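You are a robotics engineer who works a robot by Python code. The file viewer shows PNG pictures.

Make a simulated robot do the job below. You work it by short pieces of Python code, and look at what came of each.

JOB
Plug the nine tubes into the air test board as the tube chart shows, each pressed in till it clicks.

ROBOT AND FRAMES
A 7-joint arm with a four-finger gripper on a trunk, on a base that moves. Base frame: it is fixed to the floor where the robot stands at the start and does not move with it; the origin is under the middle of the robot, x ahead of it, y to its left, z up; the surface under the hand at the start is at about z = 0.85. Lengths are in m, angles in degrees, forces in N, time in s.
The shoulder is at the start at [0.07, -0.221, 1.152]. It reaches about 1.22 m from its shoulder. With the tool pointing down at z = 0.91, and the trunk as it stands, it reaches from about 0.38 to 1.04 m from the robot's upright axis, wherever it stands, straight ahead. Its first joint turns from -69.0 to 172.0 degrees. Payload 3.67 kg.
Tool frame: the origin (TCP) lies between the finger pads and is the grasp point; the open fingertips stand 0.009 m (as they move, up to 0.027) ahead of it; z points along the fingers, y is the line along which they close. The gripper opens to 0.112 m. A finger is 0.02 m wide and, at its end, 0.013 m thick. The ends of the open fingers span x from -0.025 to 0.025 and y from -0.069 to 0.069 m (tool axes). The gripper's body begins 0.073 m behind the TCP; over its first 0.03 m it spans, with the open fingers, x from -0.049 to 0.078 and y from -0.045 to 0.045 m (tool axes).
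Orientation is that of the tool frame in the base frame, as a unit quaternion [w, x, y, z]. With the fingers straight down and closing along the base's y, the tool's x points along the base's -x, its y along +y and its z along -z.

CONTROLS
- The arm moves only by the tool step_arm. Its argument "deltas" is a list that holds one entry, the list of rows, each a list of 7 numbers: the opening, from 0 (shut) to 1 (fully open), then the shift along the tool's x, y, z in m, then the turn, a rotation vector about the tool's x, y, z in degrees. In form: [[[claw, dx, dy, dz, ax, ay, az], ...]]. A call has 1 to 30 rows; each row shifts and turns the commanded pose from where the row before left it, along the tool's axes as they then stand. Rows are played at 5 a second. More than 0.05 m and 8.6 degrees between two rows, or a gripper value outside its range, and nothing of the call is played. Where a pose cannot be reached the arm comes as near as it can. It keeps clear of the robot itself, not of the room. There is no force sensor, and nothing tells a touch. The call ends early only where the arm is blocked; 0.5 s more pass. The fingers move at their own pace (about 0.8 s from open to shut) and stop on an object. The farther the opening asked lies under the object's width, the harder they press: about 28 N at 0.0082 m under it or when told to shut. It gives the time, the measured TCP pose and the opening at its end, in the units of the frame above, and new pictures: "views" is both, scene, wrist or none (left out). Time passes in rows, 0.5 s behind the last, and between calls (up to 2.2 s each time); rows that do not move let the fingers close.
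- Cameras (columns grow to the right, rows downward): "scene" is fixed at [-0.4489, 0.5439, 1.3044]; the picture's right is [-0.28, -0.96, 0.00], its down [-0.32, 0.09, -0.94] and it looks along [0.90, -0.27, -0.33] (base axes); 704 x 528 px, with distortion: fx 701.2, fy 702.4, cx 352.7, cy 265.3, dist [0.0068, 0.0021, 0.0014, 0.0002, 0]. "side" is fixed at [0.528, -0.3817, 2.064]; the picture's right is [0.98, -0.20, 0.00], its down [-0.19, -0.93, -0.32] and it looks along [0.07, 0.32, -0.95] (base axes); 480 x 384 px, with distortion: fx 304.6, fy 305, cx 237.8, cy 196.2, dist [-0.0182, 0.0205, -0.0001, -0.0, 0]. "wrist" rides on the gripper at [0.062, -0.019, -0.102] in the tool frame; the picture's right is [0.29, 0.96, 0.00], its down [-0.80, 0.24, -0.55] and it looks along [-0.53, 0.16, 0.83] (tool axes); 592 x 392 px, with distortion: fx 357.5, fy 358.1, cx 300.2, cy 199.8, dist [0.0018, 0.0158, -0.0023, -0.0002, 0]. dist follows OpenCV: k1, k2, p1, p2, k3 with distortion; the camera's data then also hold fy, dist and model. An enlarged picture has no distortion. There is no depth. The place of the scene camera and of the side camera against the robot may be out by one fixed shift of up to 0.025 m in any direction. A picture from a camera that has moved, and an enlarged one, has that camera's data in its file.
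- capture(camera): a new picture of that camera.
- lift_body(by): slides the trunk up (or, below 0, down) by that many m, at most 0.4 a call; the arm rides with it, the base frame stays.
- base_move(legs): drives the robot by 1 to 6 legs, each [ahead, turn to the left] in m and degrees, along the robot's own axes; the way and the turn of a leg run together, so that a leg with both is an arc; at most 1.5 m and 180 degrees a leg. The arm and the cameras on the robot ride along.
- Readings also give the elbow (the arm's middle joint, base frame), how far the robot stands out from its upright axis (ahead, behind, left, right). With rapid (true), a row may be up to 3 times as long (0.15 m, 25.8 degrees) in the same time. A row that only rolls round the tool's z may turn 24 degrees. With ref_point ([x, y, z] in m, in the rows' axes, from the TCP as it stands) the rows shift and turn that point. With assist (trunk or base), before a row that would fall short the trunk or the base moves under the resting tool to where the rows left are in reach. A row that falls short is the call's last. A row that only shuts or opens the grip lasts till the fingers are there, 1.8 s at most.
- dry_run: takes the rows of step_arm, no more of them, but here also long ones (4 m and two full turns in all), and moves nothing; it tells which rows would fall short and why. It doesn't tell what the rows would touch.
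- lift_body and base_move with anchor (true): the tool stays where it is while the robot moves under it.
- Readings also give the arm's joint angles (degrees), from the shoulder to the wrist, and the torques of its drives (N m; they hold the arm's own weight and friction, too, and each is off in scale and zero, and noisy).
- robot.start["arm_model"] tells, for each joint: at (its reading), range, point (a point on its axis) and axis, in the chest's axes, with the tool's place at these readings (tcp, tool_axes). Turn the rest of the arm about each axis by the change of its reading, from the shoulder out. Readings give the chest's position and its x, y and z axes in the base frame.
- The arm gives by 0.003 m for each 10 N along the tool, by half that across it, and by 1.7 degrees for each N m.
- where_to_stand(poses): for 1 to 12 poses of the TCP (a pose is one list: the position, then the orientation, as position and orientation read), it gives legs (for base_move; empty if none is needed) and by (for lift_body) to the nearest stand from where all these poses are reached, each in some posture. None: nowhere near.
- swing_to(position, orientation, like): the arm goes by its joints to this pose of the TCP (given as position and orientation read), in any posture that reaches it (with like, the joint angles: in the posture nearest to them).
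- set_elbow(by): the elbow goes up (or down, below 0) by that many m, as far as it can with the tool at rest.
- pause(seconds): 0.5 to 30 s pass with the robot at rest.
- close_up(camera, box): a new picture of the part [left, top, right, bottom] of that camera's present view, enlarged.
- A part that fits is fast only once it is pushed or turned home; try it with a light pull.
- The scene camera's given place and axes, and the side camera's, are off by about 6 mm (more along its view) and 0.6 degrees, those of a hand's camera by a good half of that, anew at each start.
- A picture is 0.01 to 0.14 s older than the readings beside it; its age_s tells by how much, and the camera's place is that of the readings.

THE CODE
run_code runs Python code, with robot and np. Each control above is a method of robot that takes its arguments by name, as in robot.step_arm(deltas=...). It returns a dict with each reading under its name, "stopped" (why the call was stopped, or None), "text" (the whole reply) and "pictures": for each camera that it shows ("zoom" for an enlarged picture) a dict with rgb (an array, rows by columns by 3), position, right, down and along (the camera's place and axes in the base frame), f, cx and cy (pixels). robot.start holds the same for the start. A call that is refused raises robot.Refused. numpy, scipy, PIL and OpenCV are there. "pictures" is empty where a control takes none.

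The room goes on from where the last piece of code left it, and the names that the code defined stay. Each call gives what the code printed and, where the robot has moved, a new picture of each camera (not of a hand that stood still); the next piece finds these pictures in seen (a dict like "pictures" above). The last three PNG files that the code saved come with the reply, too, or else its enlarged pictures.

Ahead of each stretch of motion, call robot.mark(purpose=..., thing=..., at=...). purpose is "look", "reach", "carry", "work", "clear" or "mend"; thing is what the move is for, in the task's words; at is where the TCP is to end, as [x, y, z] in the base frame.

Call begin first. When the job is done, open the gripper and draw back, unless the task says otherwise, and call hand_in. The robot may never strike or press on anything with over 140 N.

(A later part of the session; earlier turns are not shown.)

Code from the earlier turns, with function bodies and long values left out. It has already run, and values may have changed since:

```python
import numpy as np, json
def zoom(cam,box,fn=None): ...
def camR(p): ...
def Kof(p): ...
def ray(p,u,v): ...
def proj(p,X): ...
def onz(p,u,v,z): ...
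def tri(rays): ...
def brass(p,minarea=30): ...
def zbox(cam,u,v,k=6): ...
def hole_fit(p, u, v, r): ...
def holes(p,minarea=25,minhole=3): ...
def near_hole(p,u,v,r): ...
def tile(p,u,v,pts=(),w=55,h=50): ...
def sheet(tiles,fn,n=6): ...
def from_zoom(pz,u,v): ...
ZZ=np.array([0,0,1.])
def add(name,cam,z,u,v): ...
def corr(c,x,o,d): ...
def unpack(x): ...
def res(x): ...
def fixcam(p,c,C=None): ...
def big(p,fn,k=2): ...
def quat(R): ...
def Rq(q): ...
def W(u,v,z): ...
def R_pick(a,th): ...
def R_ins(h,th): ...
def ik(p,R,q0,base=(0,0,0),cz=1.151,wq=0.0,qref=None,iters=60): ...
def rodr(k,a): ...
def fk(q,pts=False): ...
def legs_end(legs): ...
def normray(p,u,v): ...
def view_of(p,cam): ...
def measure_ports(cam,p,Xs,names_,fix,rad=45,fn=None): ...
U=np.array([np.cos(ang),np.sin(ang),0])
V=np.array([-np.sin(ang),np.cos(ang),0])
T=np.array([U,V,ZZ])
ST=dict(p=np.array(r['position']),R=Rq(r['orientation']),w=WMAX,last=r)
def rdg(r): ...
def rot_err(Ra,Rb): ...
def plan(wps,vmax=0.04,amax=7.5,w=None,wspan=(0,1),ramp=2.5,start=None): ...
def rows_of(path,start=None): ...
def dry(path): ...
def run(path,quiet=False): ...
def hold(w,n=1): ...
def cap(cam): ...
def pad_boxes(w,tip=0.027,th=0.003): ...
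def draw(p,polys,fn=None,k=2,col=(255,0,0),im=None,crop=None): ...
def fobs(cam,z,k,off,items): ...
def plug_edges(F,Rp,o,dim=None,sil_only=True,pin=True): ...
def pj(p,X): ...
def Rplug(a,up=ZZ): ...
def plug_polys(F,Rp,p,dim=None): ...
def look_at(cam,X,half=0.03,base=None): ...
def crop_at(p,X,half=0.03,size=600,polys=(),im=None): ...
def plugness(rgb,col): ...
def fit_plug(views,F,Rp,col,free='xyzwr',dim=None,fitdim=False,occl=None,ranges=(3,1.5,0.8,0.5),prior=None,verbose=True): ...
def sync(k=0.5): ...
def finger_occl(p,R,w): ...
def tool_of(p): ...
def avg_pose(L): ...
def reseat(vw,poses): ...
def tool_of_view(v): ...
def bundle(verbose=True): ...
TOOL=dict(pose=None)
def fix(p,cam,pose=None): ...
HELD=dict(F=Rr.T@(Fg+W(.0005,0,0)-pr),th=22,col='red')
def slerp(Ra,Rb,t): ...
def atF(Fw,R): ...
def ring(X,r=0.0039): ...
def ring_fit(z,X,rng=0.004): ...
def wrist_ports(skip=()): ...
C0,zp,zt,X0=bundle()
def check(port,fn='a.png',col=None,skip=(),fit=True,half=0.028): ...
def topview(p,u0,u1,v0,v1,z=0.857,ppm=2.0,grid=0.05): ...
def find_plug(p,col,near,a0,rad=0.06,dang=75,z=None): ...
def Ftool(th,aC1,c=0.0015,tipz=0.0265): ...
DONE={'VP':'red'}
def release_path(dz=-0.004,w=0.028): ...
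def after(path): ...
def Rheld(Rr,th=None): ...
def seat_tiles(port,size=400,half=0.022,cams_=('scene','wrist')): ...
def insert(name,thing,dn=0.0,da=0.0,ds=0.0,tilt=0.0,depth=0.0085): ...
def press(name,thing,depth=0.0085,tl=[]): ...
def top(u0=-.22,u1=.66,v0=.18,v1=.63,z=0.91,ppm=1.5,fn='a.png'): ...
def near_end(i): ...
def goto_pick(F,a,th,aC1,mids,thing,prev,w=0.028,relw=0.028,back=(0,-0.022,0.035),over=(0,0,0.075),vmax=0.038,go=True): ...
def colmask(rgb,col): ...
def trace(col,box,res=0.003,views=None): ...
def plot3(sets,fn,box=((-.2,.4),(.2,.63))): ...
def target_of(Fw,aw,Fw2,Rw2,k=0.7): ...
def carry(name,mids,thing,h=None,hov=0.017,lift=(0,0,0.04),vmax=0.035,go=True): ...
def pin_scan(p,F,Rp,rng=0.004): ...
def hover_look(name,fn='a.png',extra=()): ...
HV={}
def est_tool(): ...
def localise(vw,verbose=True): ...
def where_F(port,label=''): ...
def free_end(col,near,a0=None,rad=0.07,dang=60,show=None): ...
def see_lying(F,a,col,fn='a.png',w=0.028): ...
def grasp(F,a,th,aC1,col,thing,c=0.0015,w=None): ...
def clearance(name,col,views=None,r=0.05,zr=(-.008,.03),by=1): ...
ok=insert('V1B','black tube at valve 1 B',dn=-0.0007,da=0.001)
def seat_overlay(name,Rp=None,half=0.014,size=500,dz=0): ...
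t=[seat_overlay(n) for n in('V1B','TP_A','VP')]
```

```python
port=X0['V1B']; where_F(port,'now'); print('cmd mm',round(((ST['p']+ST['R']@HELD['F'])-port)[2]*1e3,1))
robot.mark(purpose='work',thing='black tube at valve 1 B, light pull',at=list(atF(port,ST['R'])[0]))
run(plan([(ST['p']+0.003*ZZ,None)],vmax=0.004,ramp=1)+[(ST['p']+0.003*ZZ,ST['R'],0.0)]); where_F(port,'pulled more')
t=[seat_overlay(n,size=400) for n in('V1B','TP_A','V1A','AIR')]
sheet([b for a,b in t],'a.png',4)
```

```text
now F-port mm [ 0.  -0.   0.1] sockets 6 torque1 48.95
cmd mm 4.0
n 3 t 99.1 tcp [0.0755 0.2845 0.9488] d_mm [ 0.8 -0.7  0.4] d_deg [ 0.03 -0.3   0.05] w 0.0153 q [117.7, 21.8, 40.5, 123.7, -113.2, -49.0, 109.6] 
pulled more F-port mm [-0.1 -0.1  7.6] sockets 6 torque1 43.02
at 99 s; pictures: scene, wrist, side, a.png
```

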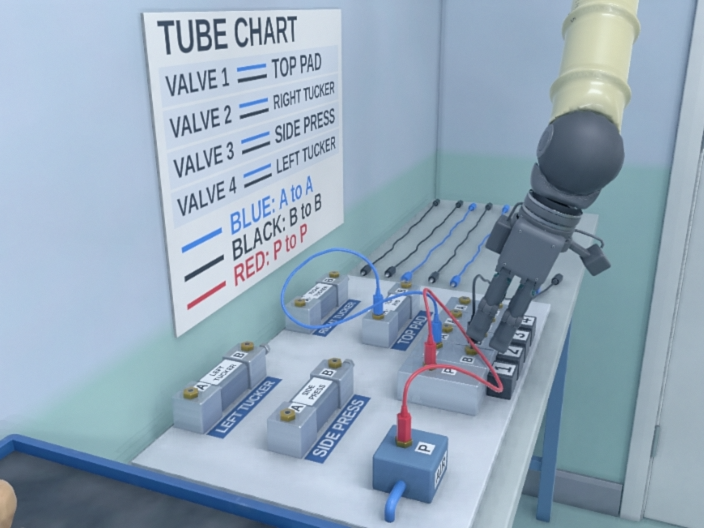

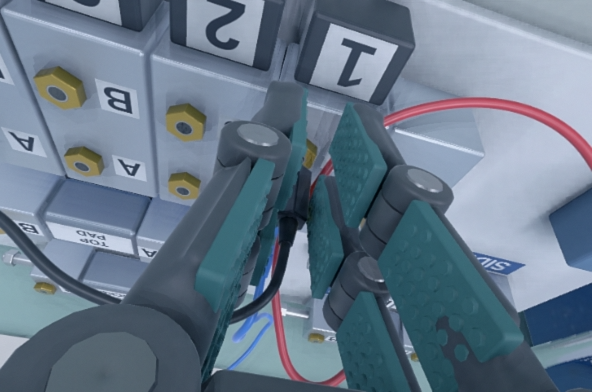

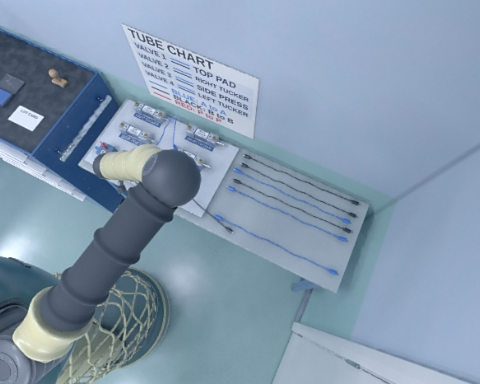

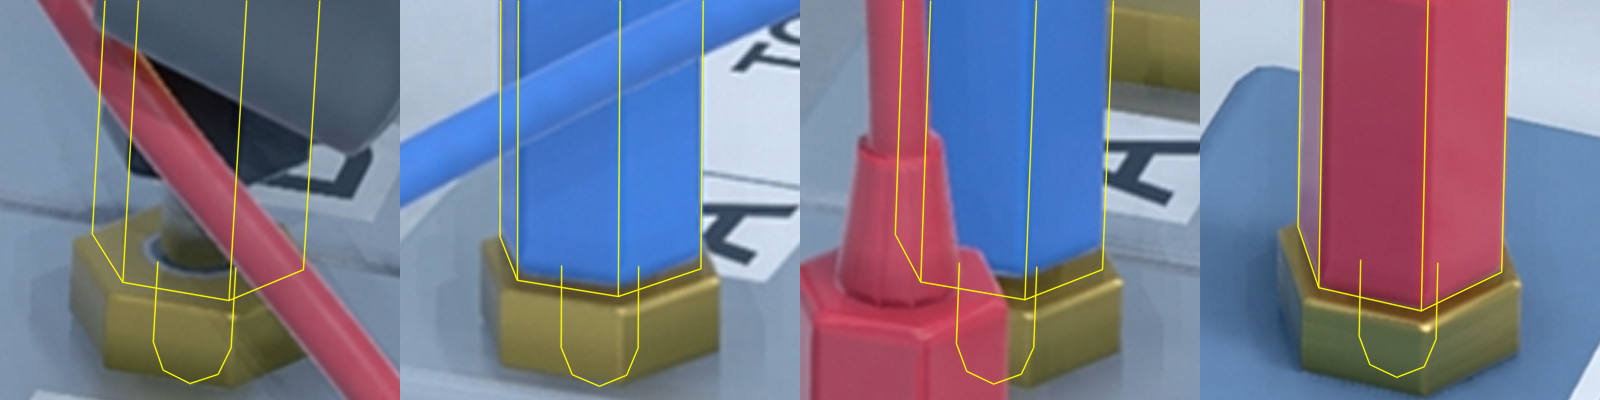

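```python
DONE.pop('V1B',None); Ri=ST['R'].copy()
robot.mark(purpose='mend',thing='black tube at valve 1 B, lift clear',at=list(atF(port+0.018*ZZ,Ri)[0]))
run(plan([atF(port+0.018*ZZ,Ri)],vmax=0.01,ramp=1),True); d=where_F(port,'clear')
robot.mark(purpose='work',thing='black tube at valve 1 B, press home',at=list(atF(port,Ri)[0]))
tl=[]
for z in(3,-1,-4,-6,-8,-11,-14):
    run(plan([atF(port+z*1e-3*ZZ,Ri)],vmax=0.006,ramp=.5),True); d=where_F(port,f'cmd {z}')
    if z==3 and d[2]>8.5: break
    tl.append(seat_overlay('V1B',size=300)[1])
sheet(tl,'a.png',4)
```

```text
clear F-port mm [-0.5 -0.4 17.6] sockets 6 torque1 43.22
cmd 3 F-port mm [ 0.1 -0.4  5.6] sockets 6 torque1 39.59
cmd -1 F-port mm [ 0.1 -0.5  3.6] sockets 6 torque1 37.26
cmd -4 F-port mm [ 0.  -0.5 -0.3] sockets 6 torque1 37.81
cmd -6 F-port mm [ 0.1 -0.4 -0.8] sockets 6 torque1 34.83
cmd -8 F-port mm [ 0.1 -0.4 -0.8] sockets 6 torque1 31.45
cmd -11 F-port mm [ 0.  -0.1 -3.3] sockets 5 torque1 33.01
cmd -14 F-port mm [ 0.   0.  -6.9] sockets 5 torque1 33.7
at 104 s; pictures: scene, wrist, side, a.png
```

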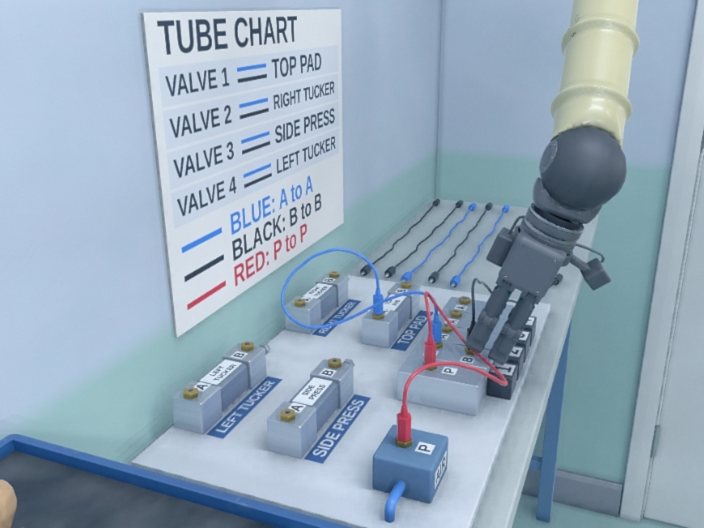

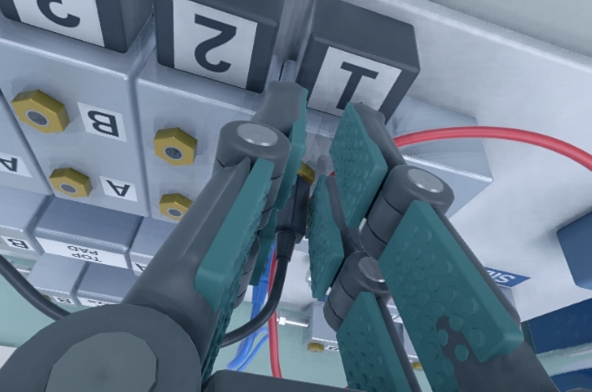

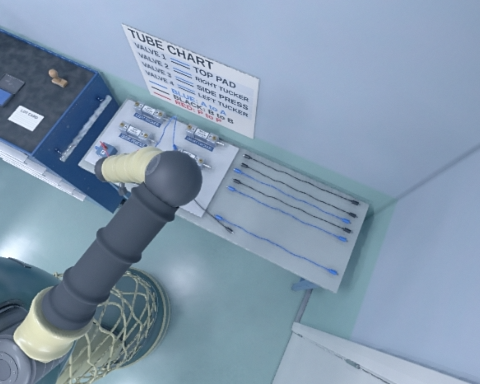

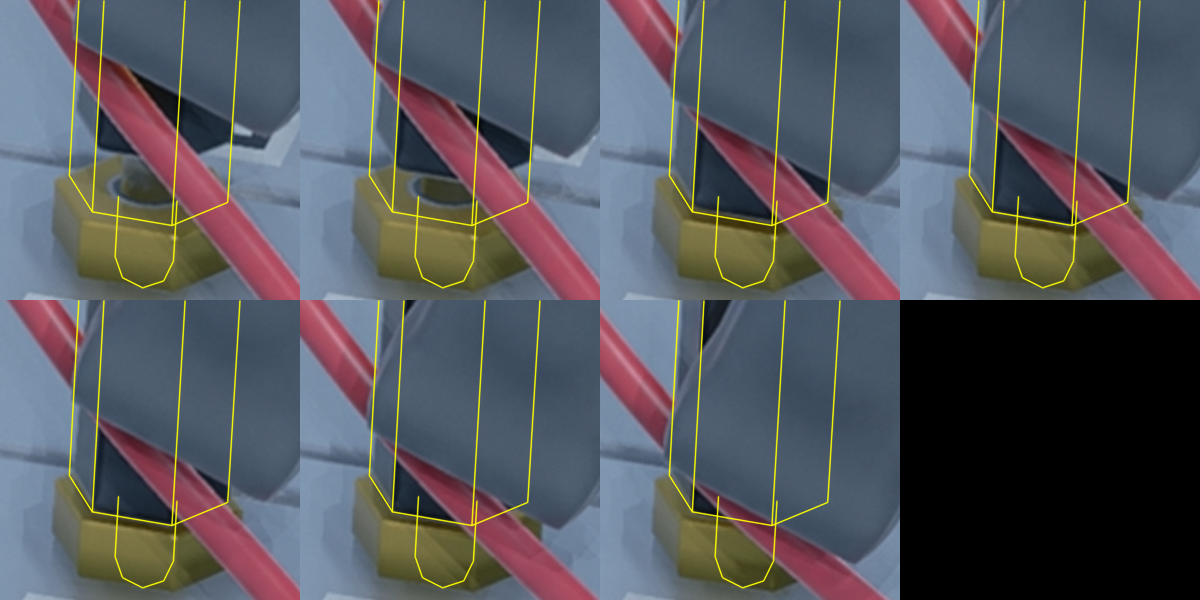

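```python
t=np.radians(HELD['th']); HELD['F']=HELD['F']-0.0069*np.array([np.sin(t),0,np.cos(t)])
robot.mark(purpose='work',thing='black tube at valve 1 B, light pull',at=list(atF(port,Ri)[0]))
tl=[]
for z in(0,2,3,4,5):
    run(plan([atF(port+z*1e-3*ZZ,Ri)],vmax=0.007,ramp=.5)+[(*atF(port+z*1e-3*ZZ,Ri),0.0)],True); d=where_F(port,f'cmd {z}')
    tl.append(seat_overlay('V1B',size=300)[1])
    if d[2]>0.5: break
sheet(tl,'a.png',5)
```

```text
cmd 0 F-port mm [ 0.  -0.2 -0.1] sockets 5 torque1 40.21
cmd 2 F-port mm [ 0.  -0.2 -0.1] sockets 5 torque1 44.57
cmd 3 F-port mm [ 0.1 -0.1 -0.1] sockets 5 torque1 45.02
cmd 4 F-port mm [ 0.1 -0.2 -0.1] sockets 5 torque1 46.26
cmd 5 F-port mm [ 0.1 -0.2 -0. ] sockets 5 torque1 47.16
at 107 s; pictures: scene, wrist, side, a.png
```

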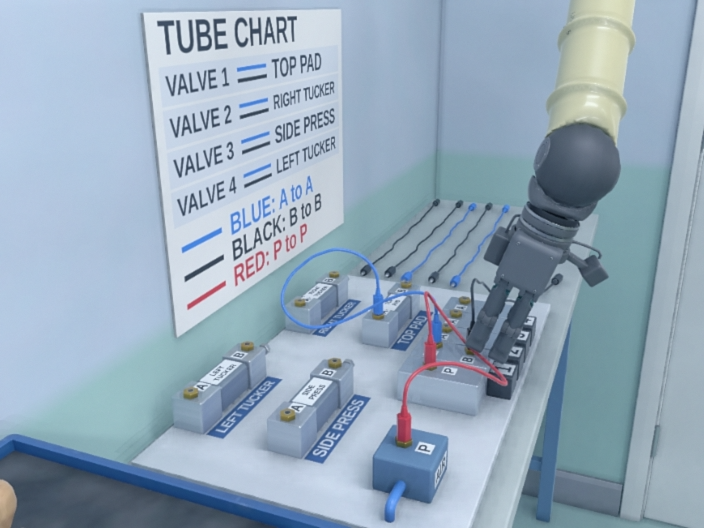

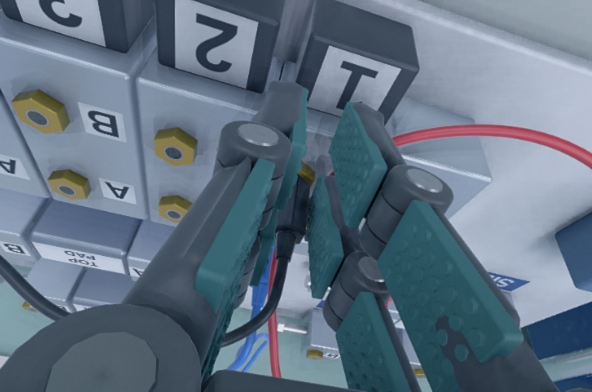

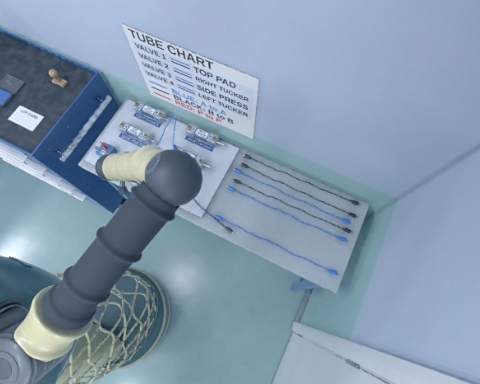

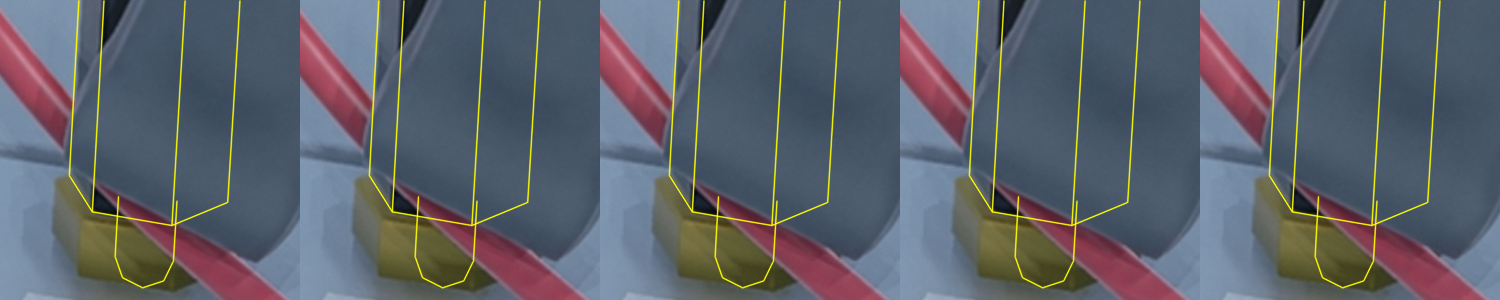

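```python
tl=[]
for z in(5.8,6.6):
    run(plan([atF(port+z*1e-3*ZZ,Ri)],vmax=0.007,ramp=.5)+[(*atF(port+z*1e-3*ZZ,Ri),0.0)],True); d=where_F(port,f'cmd {z}')
    tl.append(seat_overlay('V1B',size=300)[1])
    if d[2]>0.4: break
sheet(tl,'a.png',2)
```

```text
cmd 5.8 F-port mm [ 0.1 -0.1  0.8] sockets 5 torque1 48.42
at 107 s; pictures: scene, wrist, side, a.png
```

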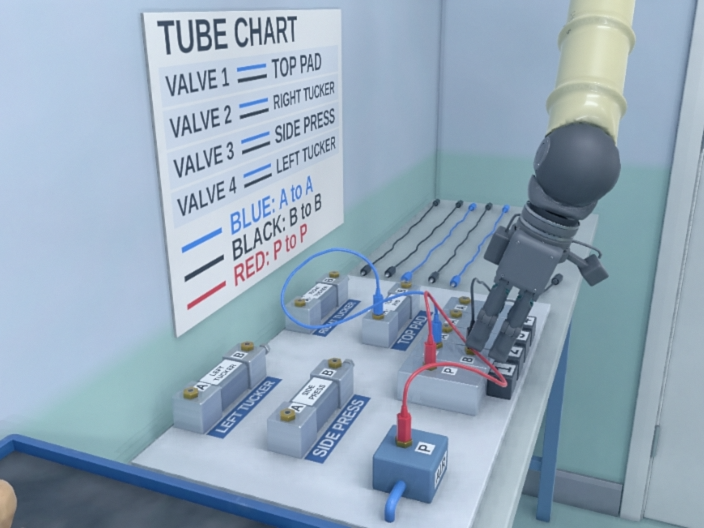

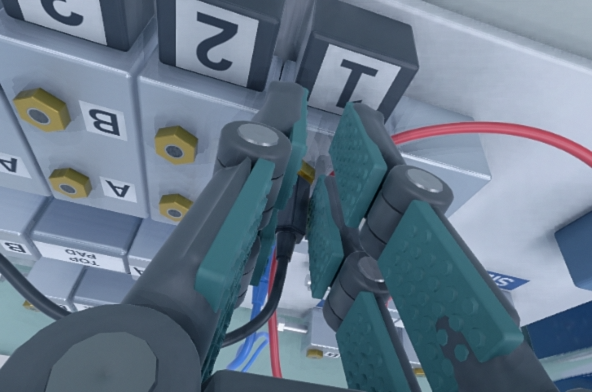

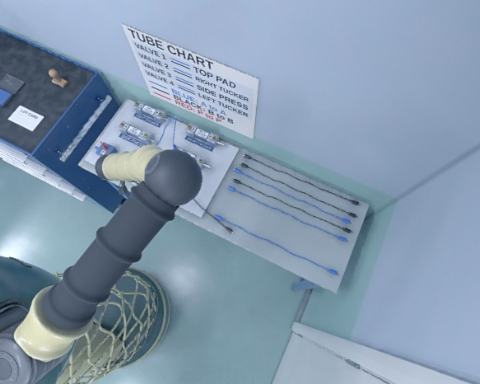

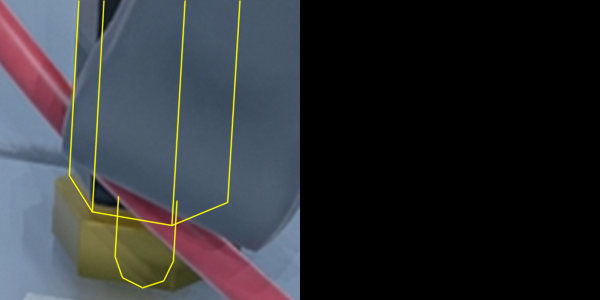

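```python
def press(name,thing,depth=0.0065,tl=[],pull=0.002):
    port=X0[name]; z0=(ST['p']+ST['R']@HELD['F'])[2]-port[2]
    run(plan([(ST['p']-(z0+depth)*ZZ,None)],vmax=0.005,ramp=1),True); d1=where_F(port,'pressed')
    robot.mark(purpose='work',thing=thing+', light pull',at=list(atF(port,ST['R'])[0]))
    up=depth+float(np.clip(d1[2]*1e-3,-.003,.001))+pull
    run(plan([(ST['p']+up*ZZ,None)],vmax=0.005,ramp=1),True); d2=where_F(port,'pulled')
    pr,Rr=TOOL['pose']; h=Rr[:,0]*[1,1,0]
    sheet(tl+[seat_overlay(name,Rplug(-ZZ,h),size=400)[1]]+seat_tiles(port,cams_=('wrist',)),'a.png',len(tl)+2)
    ok=d2[2]-d1[2]<0.45 and d2[2]<1.0; print('HOLDS' if ok else 'CHECK')
    if ok: DONE[name]=HELD['col']
    return ok
def release_path(dz=-0.002,w=0.028):
    p=ST['p']+dz*ZZ; return [(p,ST['R'].copy(),0.012),(p,ST['R'].copy(),w)]
robot.mark(purpose='work',thing='black tube at valve 1 B, press home',at=list(atF(port,Ri)[0]))
ok=press('V1B','black tube at valve 1 B',depth=0.006)
pts,vs=trace('blue',((.03,.16),(.34,.60),(.87,1.06)),0.002); plot3([(pts,(0,80,255))],'b.png',((-.05,.3),(.28,.62)))
```

```text
pressed F-port mm [ 0.1 -0.2 -0.3] sockets 5 torque1 33.5
pulled F-port mm [ 0.  -0.2 -0.2] sockets 5 torque1 44.29
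HOLDS
at 109 s; pictures: scene, wrist, side, a.png, b.png
```

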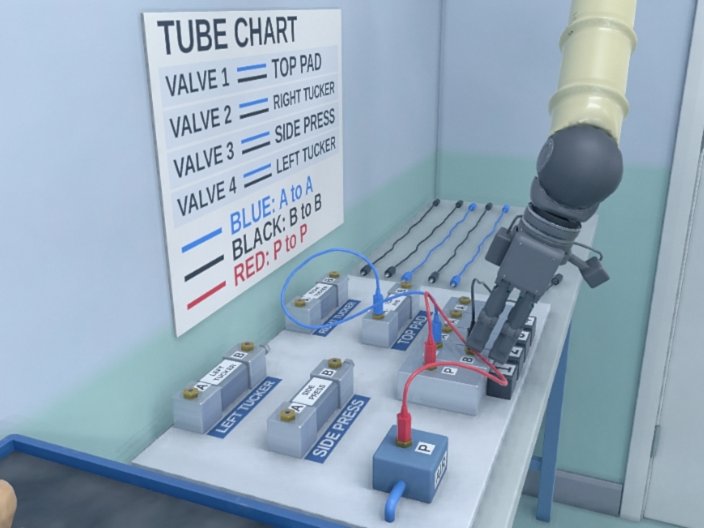

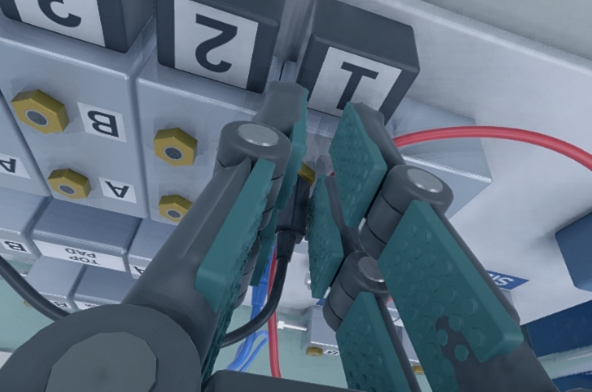

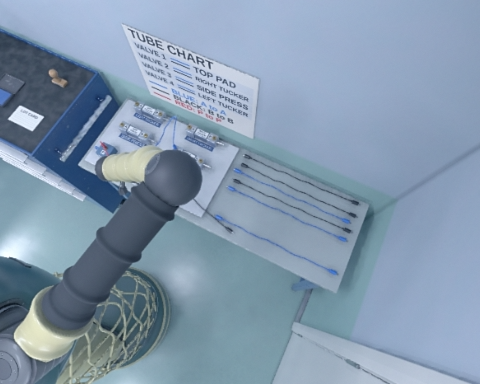

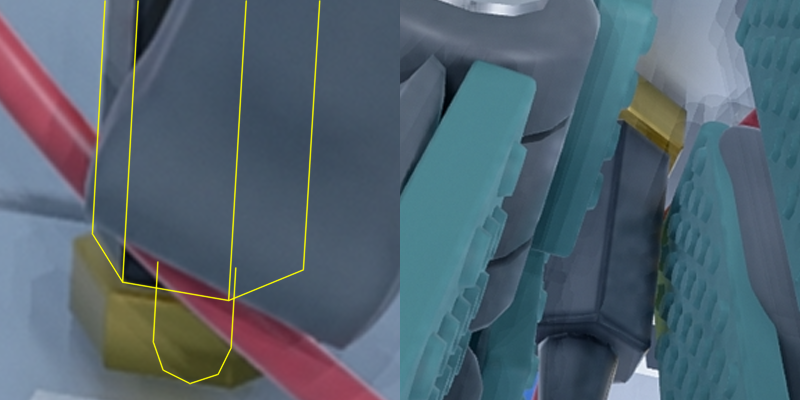

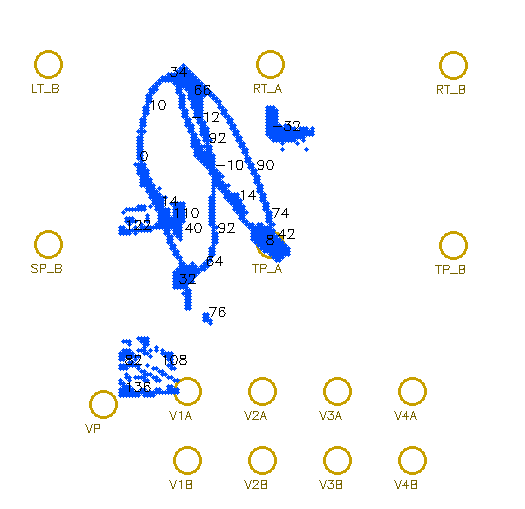

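```python
def regrip_goto(name,gap,h,mids,col,thing,prev,back,th=20,aC1=-0.019,w=0.026):
    port=X0[name]; Rn=R_ins(h,th); Fn=Ftool(th,aC1); pn=port+gap*ZZ-Rn@Fn
    rel=release_path(w=w); p1,R1,_=after(rel)
    wps=[(p1+W(*back),R1)]+[(pn+W(*m[:3]),slerp(R1,Rn,m[3])) for m in mids]+[(pn,Rn)]
    path=plan(wps,vmax=0.025,start=after(rel),w=w); t=dry(rel+path); print(len(path),t); assert 'every' in t
    robot.mark(purpose='clear',thing=prev,at=list(wps[0][0])); run(rel,True)
    robot.mark(purpose='mend',thing=thing,at=list(pn)); run(path); HELD.update(F=Fn,th=th,col=col)
    vw=wrist_ports(tuple(DONE)); pr,Rr=localise(vw); print('F-port',np.round(T@(pr+Rr@Fn-port)*1e3,1))
    sheet(seat_tiles(port,half=0.035),'a.png',2)
regrip_goto('V1A',0.0018,U,[(0.0,-0.06,0.10,0.35),(0.04,0.0,0.085,0.95),(0.028,0,0.02,1.0)],'blue','blue tube at valve 1 A, press home again','black tube at valve 1 B',back=(0,-0.015,0.045))
```

```text
20 every row is in reach
n 20 t 114.2 tcp [0.1018 0.3595 0.9445] d_mm [-0.3  0.5 -0.7] d_deg [-0.19 -0.18 -0.09] w 0.0263 q [108.7, 36.1, 48.5, 106.7, -69.4, -40.1, -34.1] 
localised on ['V2A', 'V2B'] shift mm [ 0.63  0.59 -0.36] deg [-0.04 -0.01 -0.08] res mm 0.03
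F-port [0.5 0.6 1.3]
at 114 s; pictures: scene, wrist, side, a.png
```

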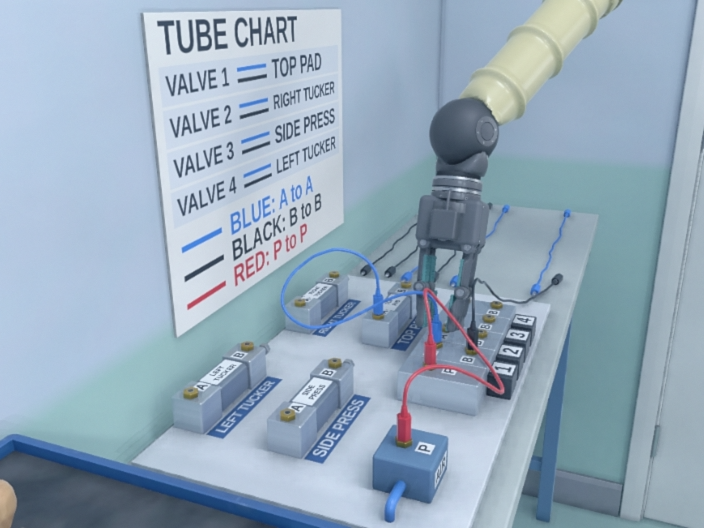

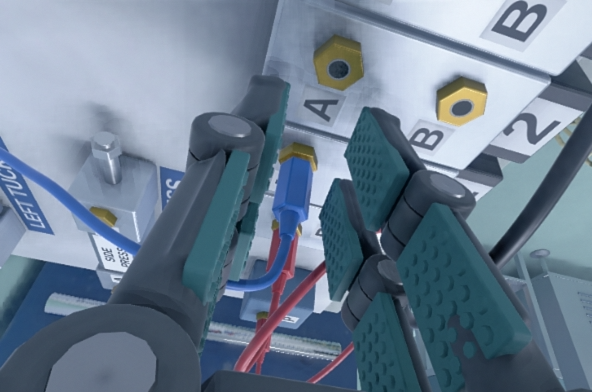

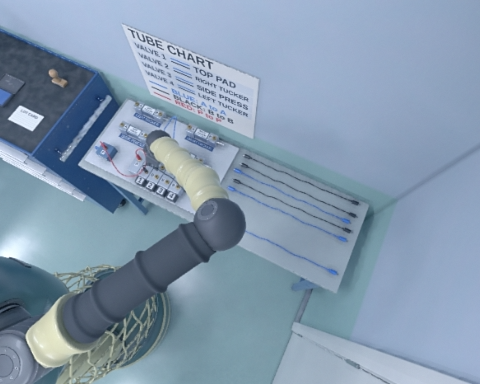

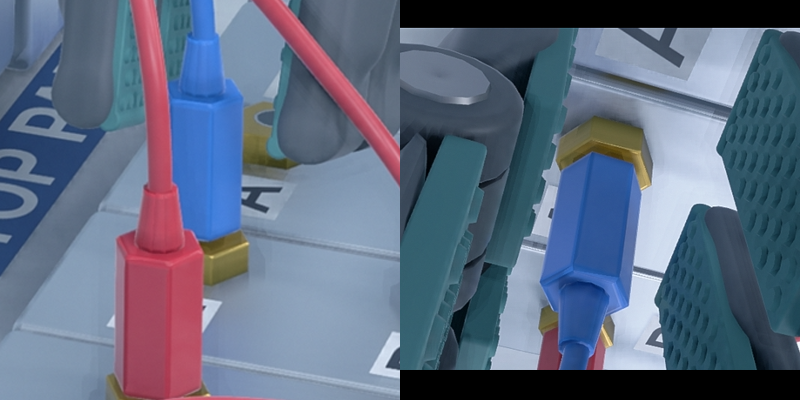

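```python
def regrip_press(name,gap,thing):
    port=X0[name]; pr,Rr=TOOL['pose']; ST['p'],ST['R']=pr.copy(),Rr.copy(); pn=atF(port+gap*ZZ,Rr)[0]
    robot.mark(purpose='mend',thing=thing+', press home again',at=list(atF(port,Rr)[0]))
    r=run([(pn,Rr,ST['w']),(pn,Rr,0.0)]); assert 0.0135<r['gripper_width']<0.0168
    return press(name,thing,depth=0.006)
ok=regrip_press('V1A',0.0018,'blue tube at valve 1 A')
```

```text
n 2 t 114.9 tcp [0.1014 0.3579 0.9456] d_mm [-0.6 -1.1  0.4] d_deg [-0.15 -0.03  0.02] w 0.0133 q [108.9, 36.2, 48.5, 106.9, -69.4, -40.0, -34.0] 
Traceback (most recent call last):
  File "code65", line 7, in <module>
    ok=regrip_press('V1A',0.0018,'blue tube at valve 1 A')
  File "code65", line 5, in regrip_press
    r=run([(pn,Rr,ST['w']),(pn,Rr,0.0)]); assert 0.0135<r['gripper_width']<0.0168
                                                 ^^^^^^^^^^^^^^^^^^^^^^^^^^^^^^^^
AssertionError
at 115 s; pictures: scene, wrist, side
```

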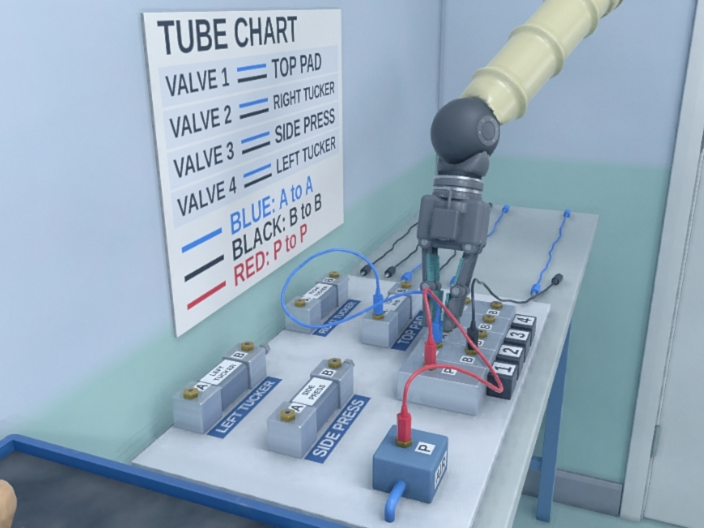

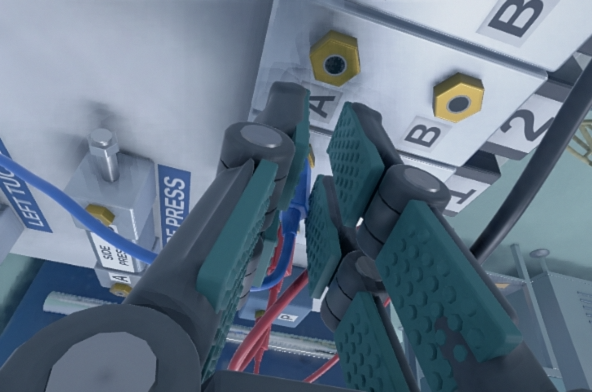

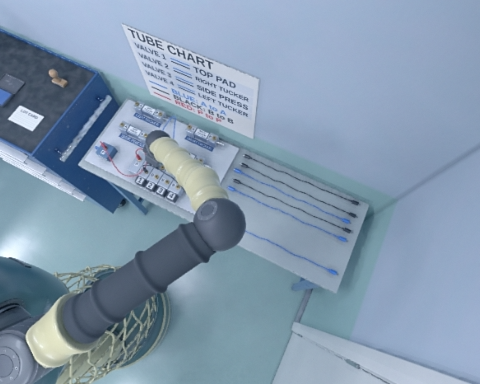

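```python
ok=press('V1A','blue tube at valve 1 A',depth=0.006)
```

```text
pressed F-port mm [-0.3 -0.6  0.4] sockets 3 torque1 38.04
pulled F-port mm [-0.3 -0.3  0.4] sockets 3 torque1 45.11
HOLDS
at 117 s; pictures: scene, wrist, side, a.png
```

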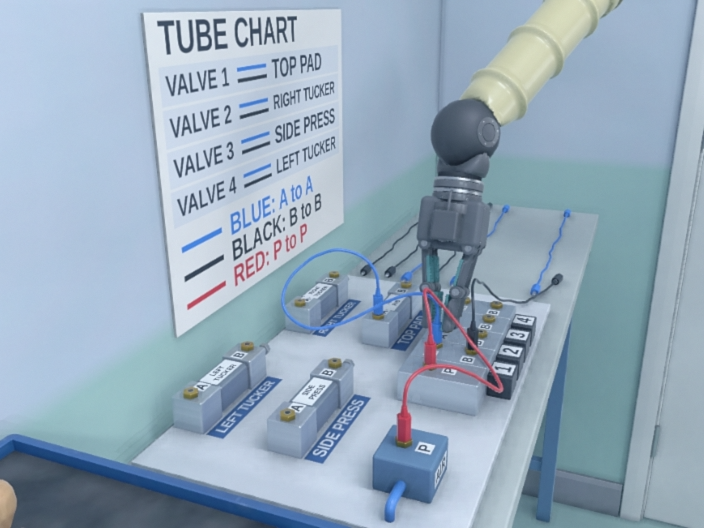

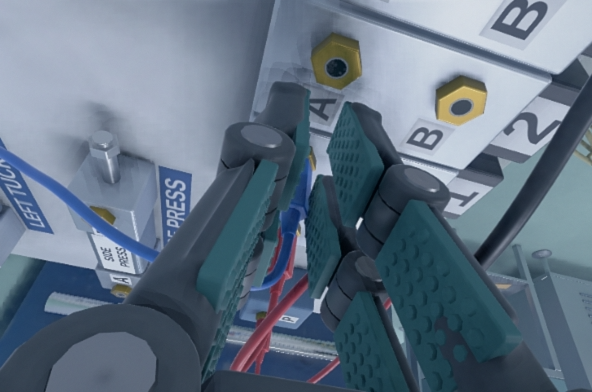

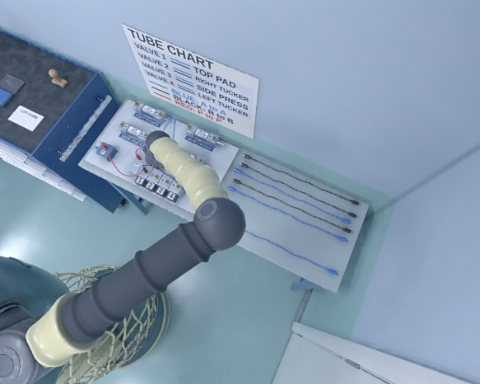

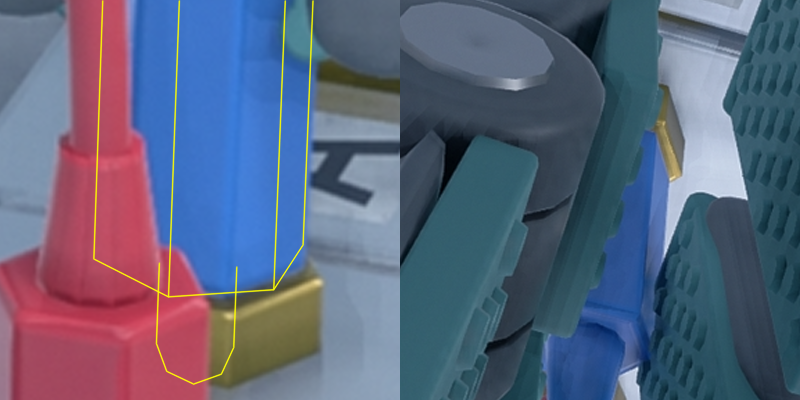

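```python
def regrip_press(name,gap,thing):
    port=X0[name]; pr,Rr=TOOL['pose']; ST['p'],ST['R']=pr.copy(),Rr.copy(); pn=atF(port+gap*ZZ,Rr)[0]
    robot.mark(purpose='mend',thing=thing+', press home again',at=list(atF(port,Rr)[0]))
    r=run([(pn,Rr,ST['w']),(pn,Rr,0.0)]); assert 0.012<r['gripper_width']<0.0168
    return press(name,thing,depth=0.006)
regrip_goto('TP_A',0.0006,U,[(0.03,-0.055,0.03,1.0),(0.028,-0.003,0.012,1.0)],'blue','blue tube at TOP PAD A, press home again','blue tube at valve 1 A',back=(0.03,0.002,0.02),aC1=-0.018)
```

```text
10 every row is in reach
n 10 t 120.1 tcp [0.1562 0.4549 0.9427] d_mm [-1.1 -1.9 -0.3] d_deg [-0.13 -0.18  0.27] w 0.0259 q [104.0, 37.1, 52.7, 92.0, -61.1, -47.5, -50.2] 
localised on ['V3A', 'V2A', 'V2B', 'LT_B', 'SP_B'] shift mm [-0.14 -0.22 -1.02] deg [-0.22 -0.1   0.13] res mm 0.04
F-port [-0.3 -1.  -0.5]
at 120 s; pictures: scene, wrist, side, a.png
```

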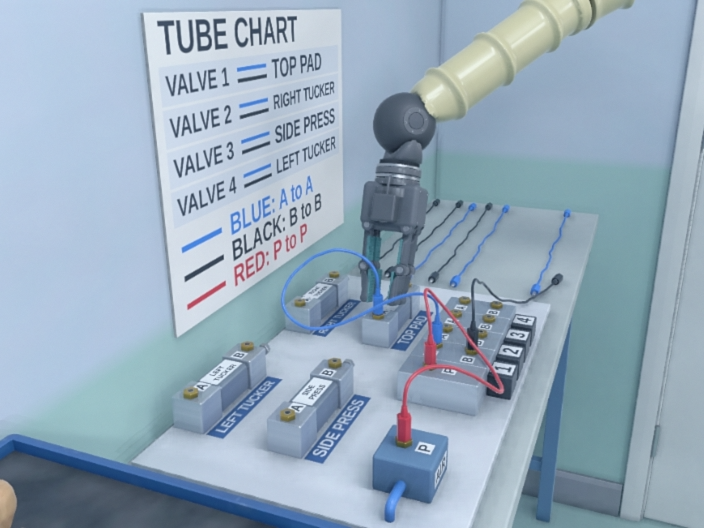

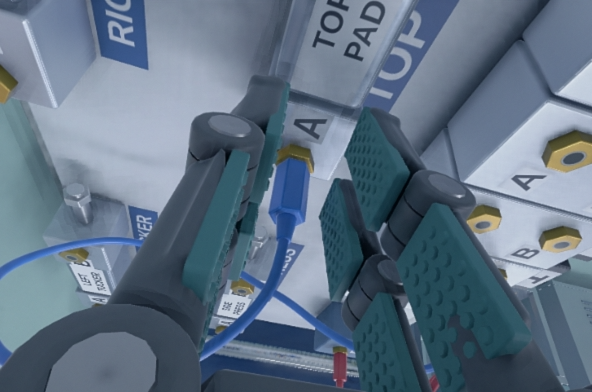

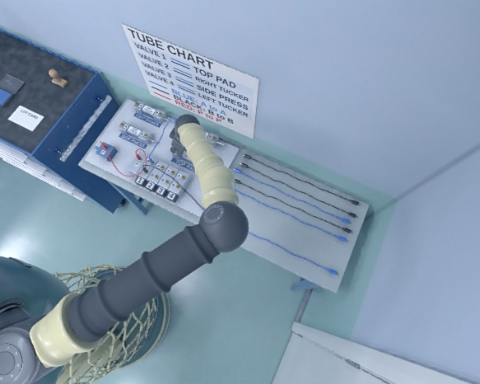

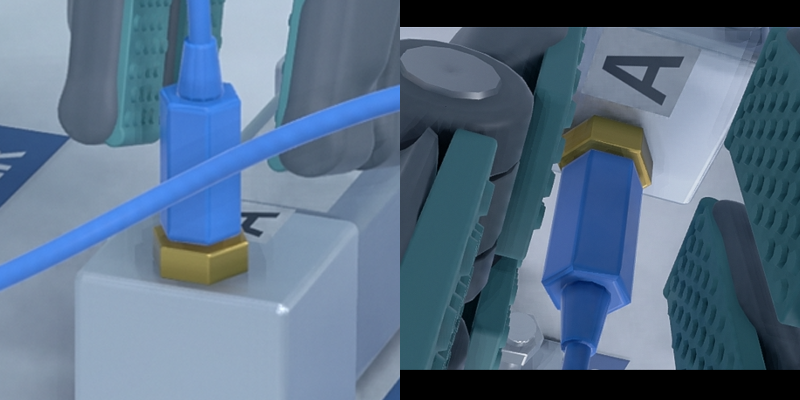

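```python
ok=regrip_press('TP_A',0.0006,'blue tube at TOP PAD A')
def plugness(rgb,col):
    im=rgb.astype(np.float32); R_,G_,B_=im[...,0],im[...,1],im[...,2]; s=im.mean(-1)+15
    if col=='red': return np.clip((R_-G_)/s/0.5,-.2,1)
    if col=='blue': return np.clip((B_-R_)/s/0.9,0,1)
    bg=np.percentile(im.mean(-1),75); return np.clip((0.92-im.mean(-1)/bg)/0.33,0,1)*np.clip((0.62-(B_-R_)/s)/.15,0,1)
F,a,sc=free_end('black',(0.49,0.255),rad=0.03,show='c.png')
if ok and goto_pick(F,a,28,-0.015,[(0.30,0.38,1.03,0.4)],'black tube from valve 1, free plug','blue tube at TOP PAD A',back=(0.03,0,0.035),over=(-0.02,0.008,0.075),w=0.026,relw=0.026):
    Fw,aw,Fw2,Rw2=see_lying(F,a,'black',fn='b.png',w=0.026)
```

```text
n 2 t 120.8 tcp [0.1569 0.458  0.9435] d_mm [-0.3  0.9  0.5] d_deg [ 0.12 -0.04 -0.03] w 0.013 q [104.1, 37.0, 52.7, 91.9, -61.0, -47.5, -50.2] 
pressed F-port mm [-0.9  0.3  0.4] sockets 4 torque1 41.62
pulled F-port mm [-0.9  0.4  0.1] sockets 4 torque1 54.36
HOLDS
few edges 0
free end [0.4667 0.2392 0.8567] yaw -60.0 score 0.04 0
19 every row is in reach
n 19 t 128.2 tcp [0.4538 0.2647 0.9076] d_mm [ 1.9 -0.2 -0.1] d_deg [0.29 0.27 0.21] w 0.0259 q [108.4, 27.8, 18.8, 88.2, -53.8, -94.3, 1.0] 
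few edges 2
few edges 1
plug [0.4667 0.2392 0.8567] yaw -60.0 shift mm [0. 0. 0.] | free fit [0.4667 0.2392 0.8567] [ 0.5   -0.866  0.   ]
at 128 s; pictures: scene, wrist, side, a.png, c.png, b.png
```

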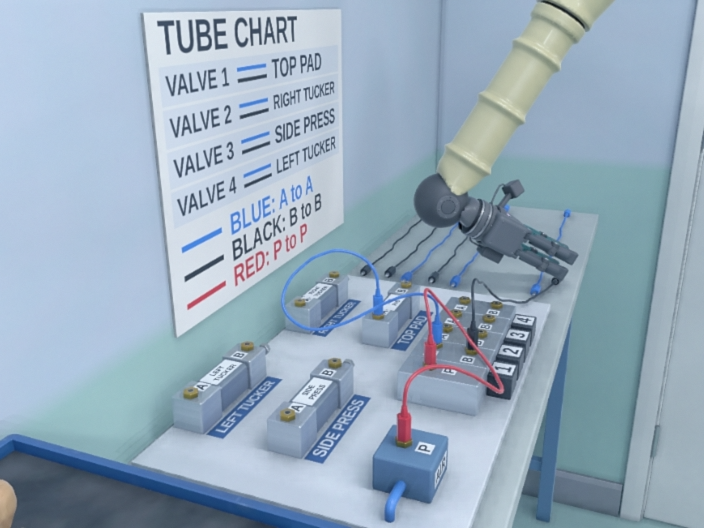

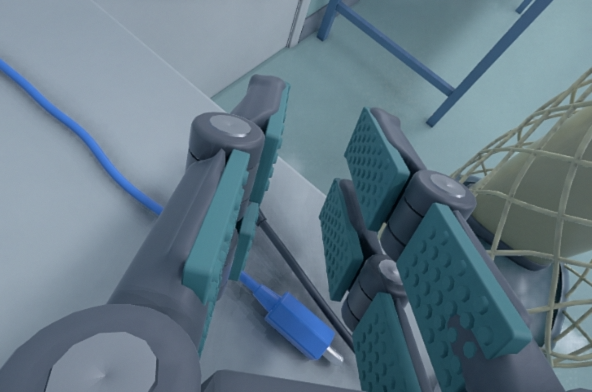

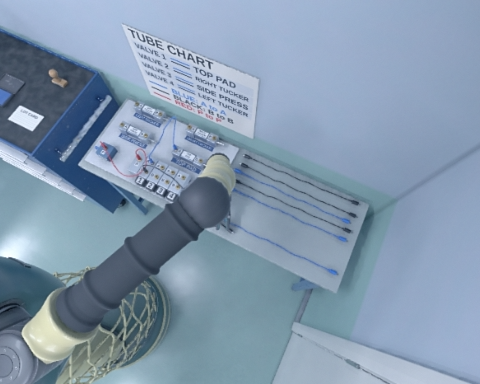

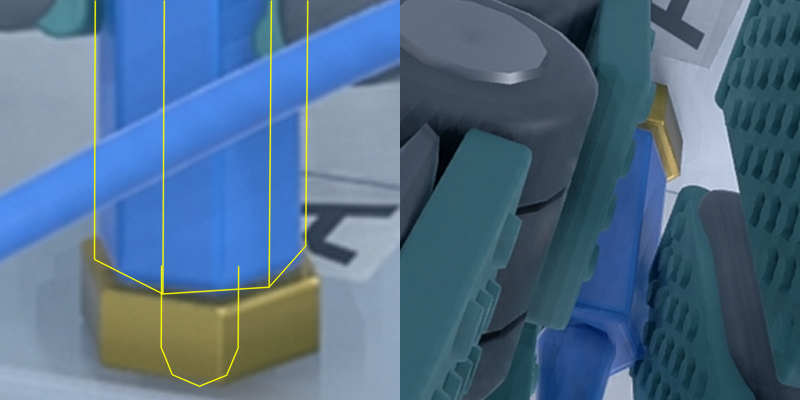

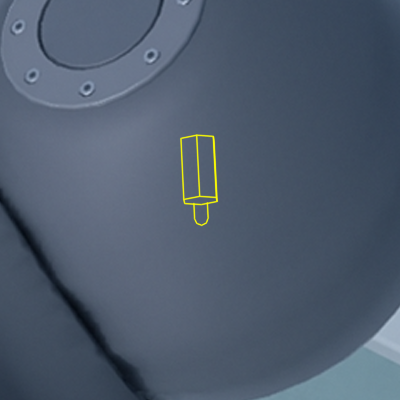

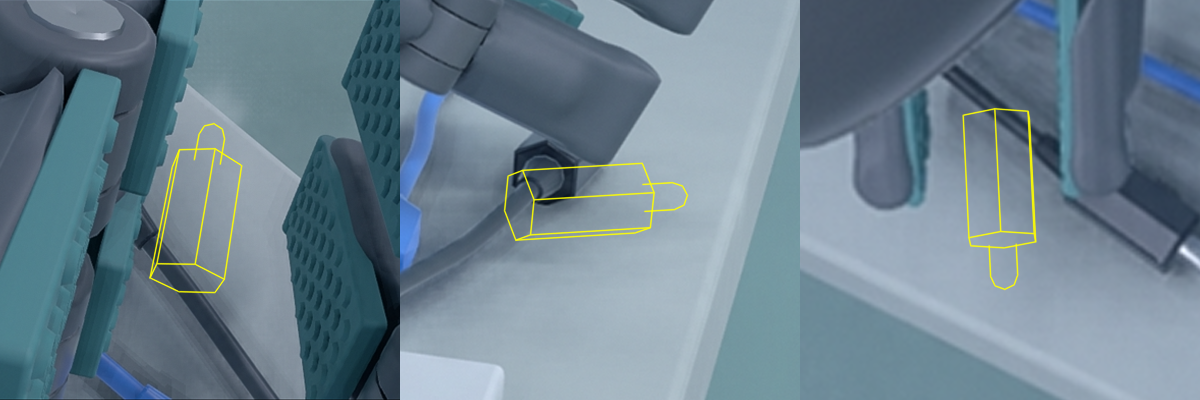

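```python
F=W(0.4995,0.2541,zt); a=np.cos(np.radians(-9.8))*U+np.sin(np.radians(-9.8))*V
Rg=R_pick(a,28); pg=F-Rg@Ftool(28,-0.015); pre=pg+0.022*ZZ-0.003*a
path=plan([(pre,Rg)],vmax=0.02); print(dry(path))
robot.mark(purpose='mend',thing='black tube from valve 1, free plug',at=list(pg)); run(path)
Fw,aw,Fw2,Rw2=see_lying(F,a,'black',w=0.026)
```

```text
every row is in reach
n 9 t 130.3 tcp [0.4698 0.2593 0.9079] d_mm [-0.5  0.2  0.2] d_deg [0.1  0.03 0.28] w 0.0259 q [114.2, 20.4, 12.3, 109.9, -91.3, -81.5, -4.8] 
edges [38] median mm 0.022 inl 0.95
plug [0.5004 0.2543 0.8567] yaw -9.2 shift mm [0.9 0.2 0. ] | free fit [0.5006 0.2542 0.8562] [ 0.9856 -0.1659 -0.0312]
at 130 s; pictures: scene, wrist, side, a.png
```

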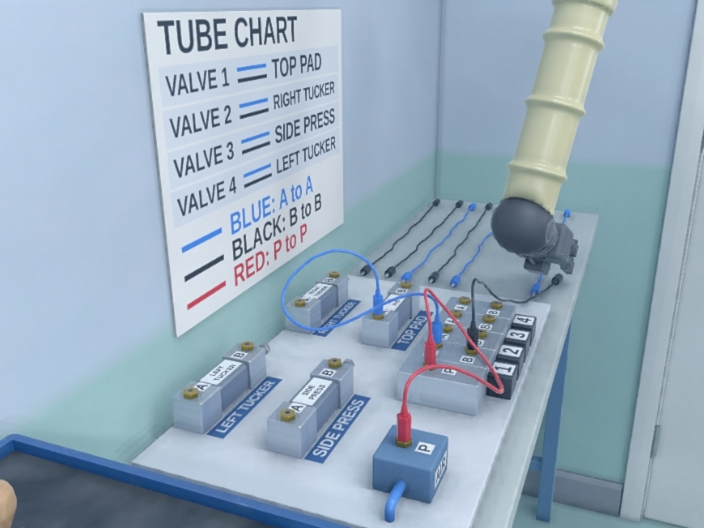

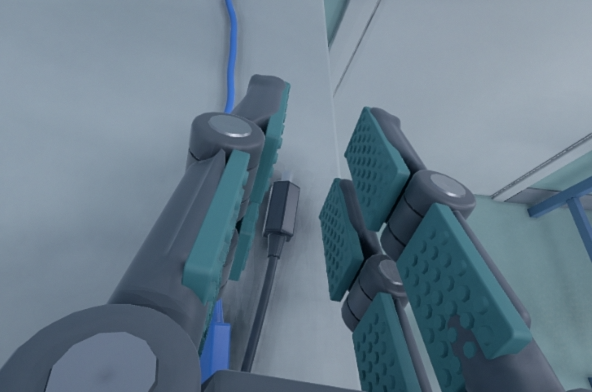

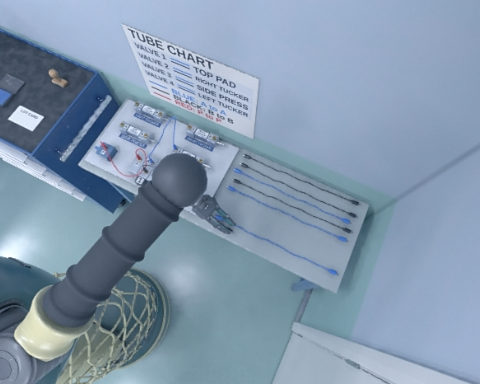

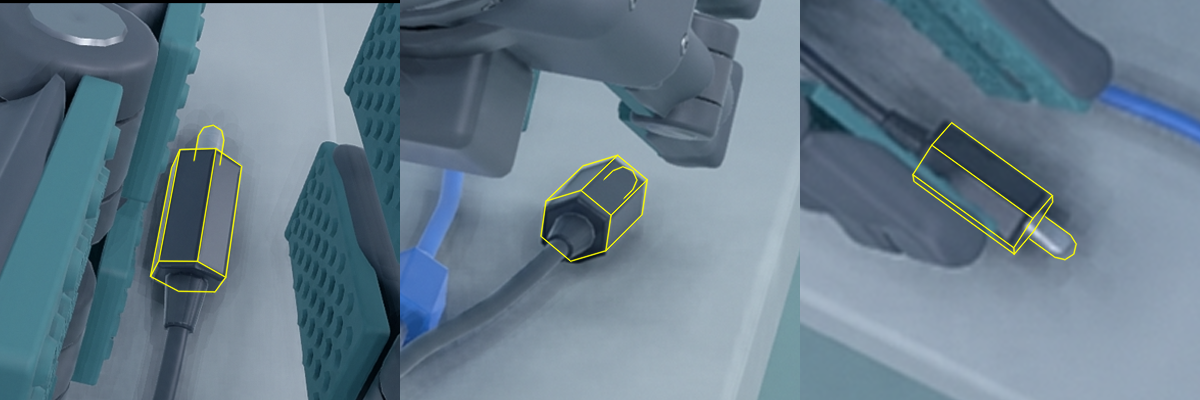

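```python
def grasp(F,a,th,aC1,col,thing,c=0.0015,w=None):
    pr,Rr=TOOL['pose']; Rg=R_pick(a,th); pg=F-Rg@Ftool(th,aC1,c)+(ST['p']-pr)
    robot.mark(purpose='reach',thing=thing,at=list(pg))
    path=plan([(pg,Rg)],vmax=0.012,ramp=1.5,w=w,wspan=(0,.3))+[(pg,Rg,0.0)]
    r=run(path); HELD.update(F=Ftool(th,aC1,c),th=th,col=col)
    assert 0.012<r['gripper_width']<0.0168, 'grip width'
    return r
Ft,at=target_of(Fw,aw,Fw2,Rw2,0.5)
r=grasp(Ft,at,28,-0.015,'black','black tube from valve 1, free plug',w=0.022)
if carry('TP_B',[(0.42,0.33,1.0,0.4),(0.29,0.49,1.07,0.9),(0.20,0.54,1.06,1.0),(0.245,0.475,0.99,1.0)],'black tube, to TOP PAD B',lift=(-0.01,0,0.04),vmax=0.04,hov=0.02):
    dn=hover_look('TP_B')
```

```text
n 5 t 131.9 tcp [0.4757 0.2581 0.8856] d_mm [ 1.1 -0.5 -0.2] d_deg [0.38 0.07 0.16] w 0.0151 q [112.1, 20.1, 11.6, 108.9, -92.6, -80.0, -3.7] 
25 every row is in reach
n 25 t 137.3 tcp [0.2534 0.427  0.9561] d_mm [ 1.2 -0.5  1.4] d_deg [ 0.22  0.11 -0.08] w 0.0151 q [121.2, 35.0, 29.2, 112.8, -119.7, -37.1, 93.4] 
no sockets seen
hand says F-port mm [ 0.2 -0.1 20.6]
pin scan dn mm 0.73
at 138 s; pictures: scene, wrist, side, a.png
```

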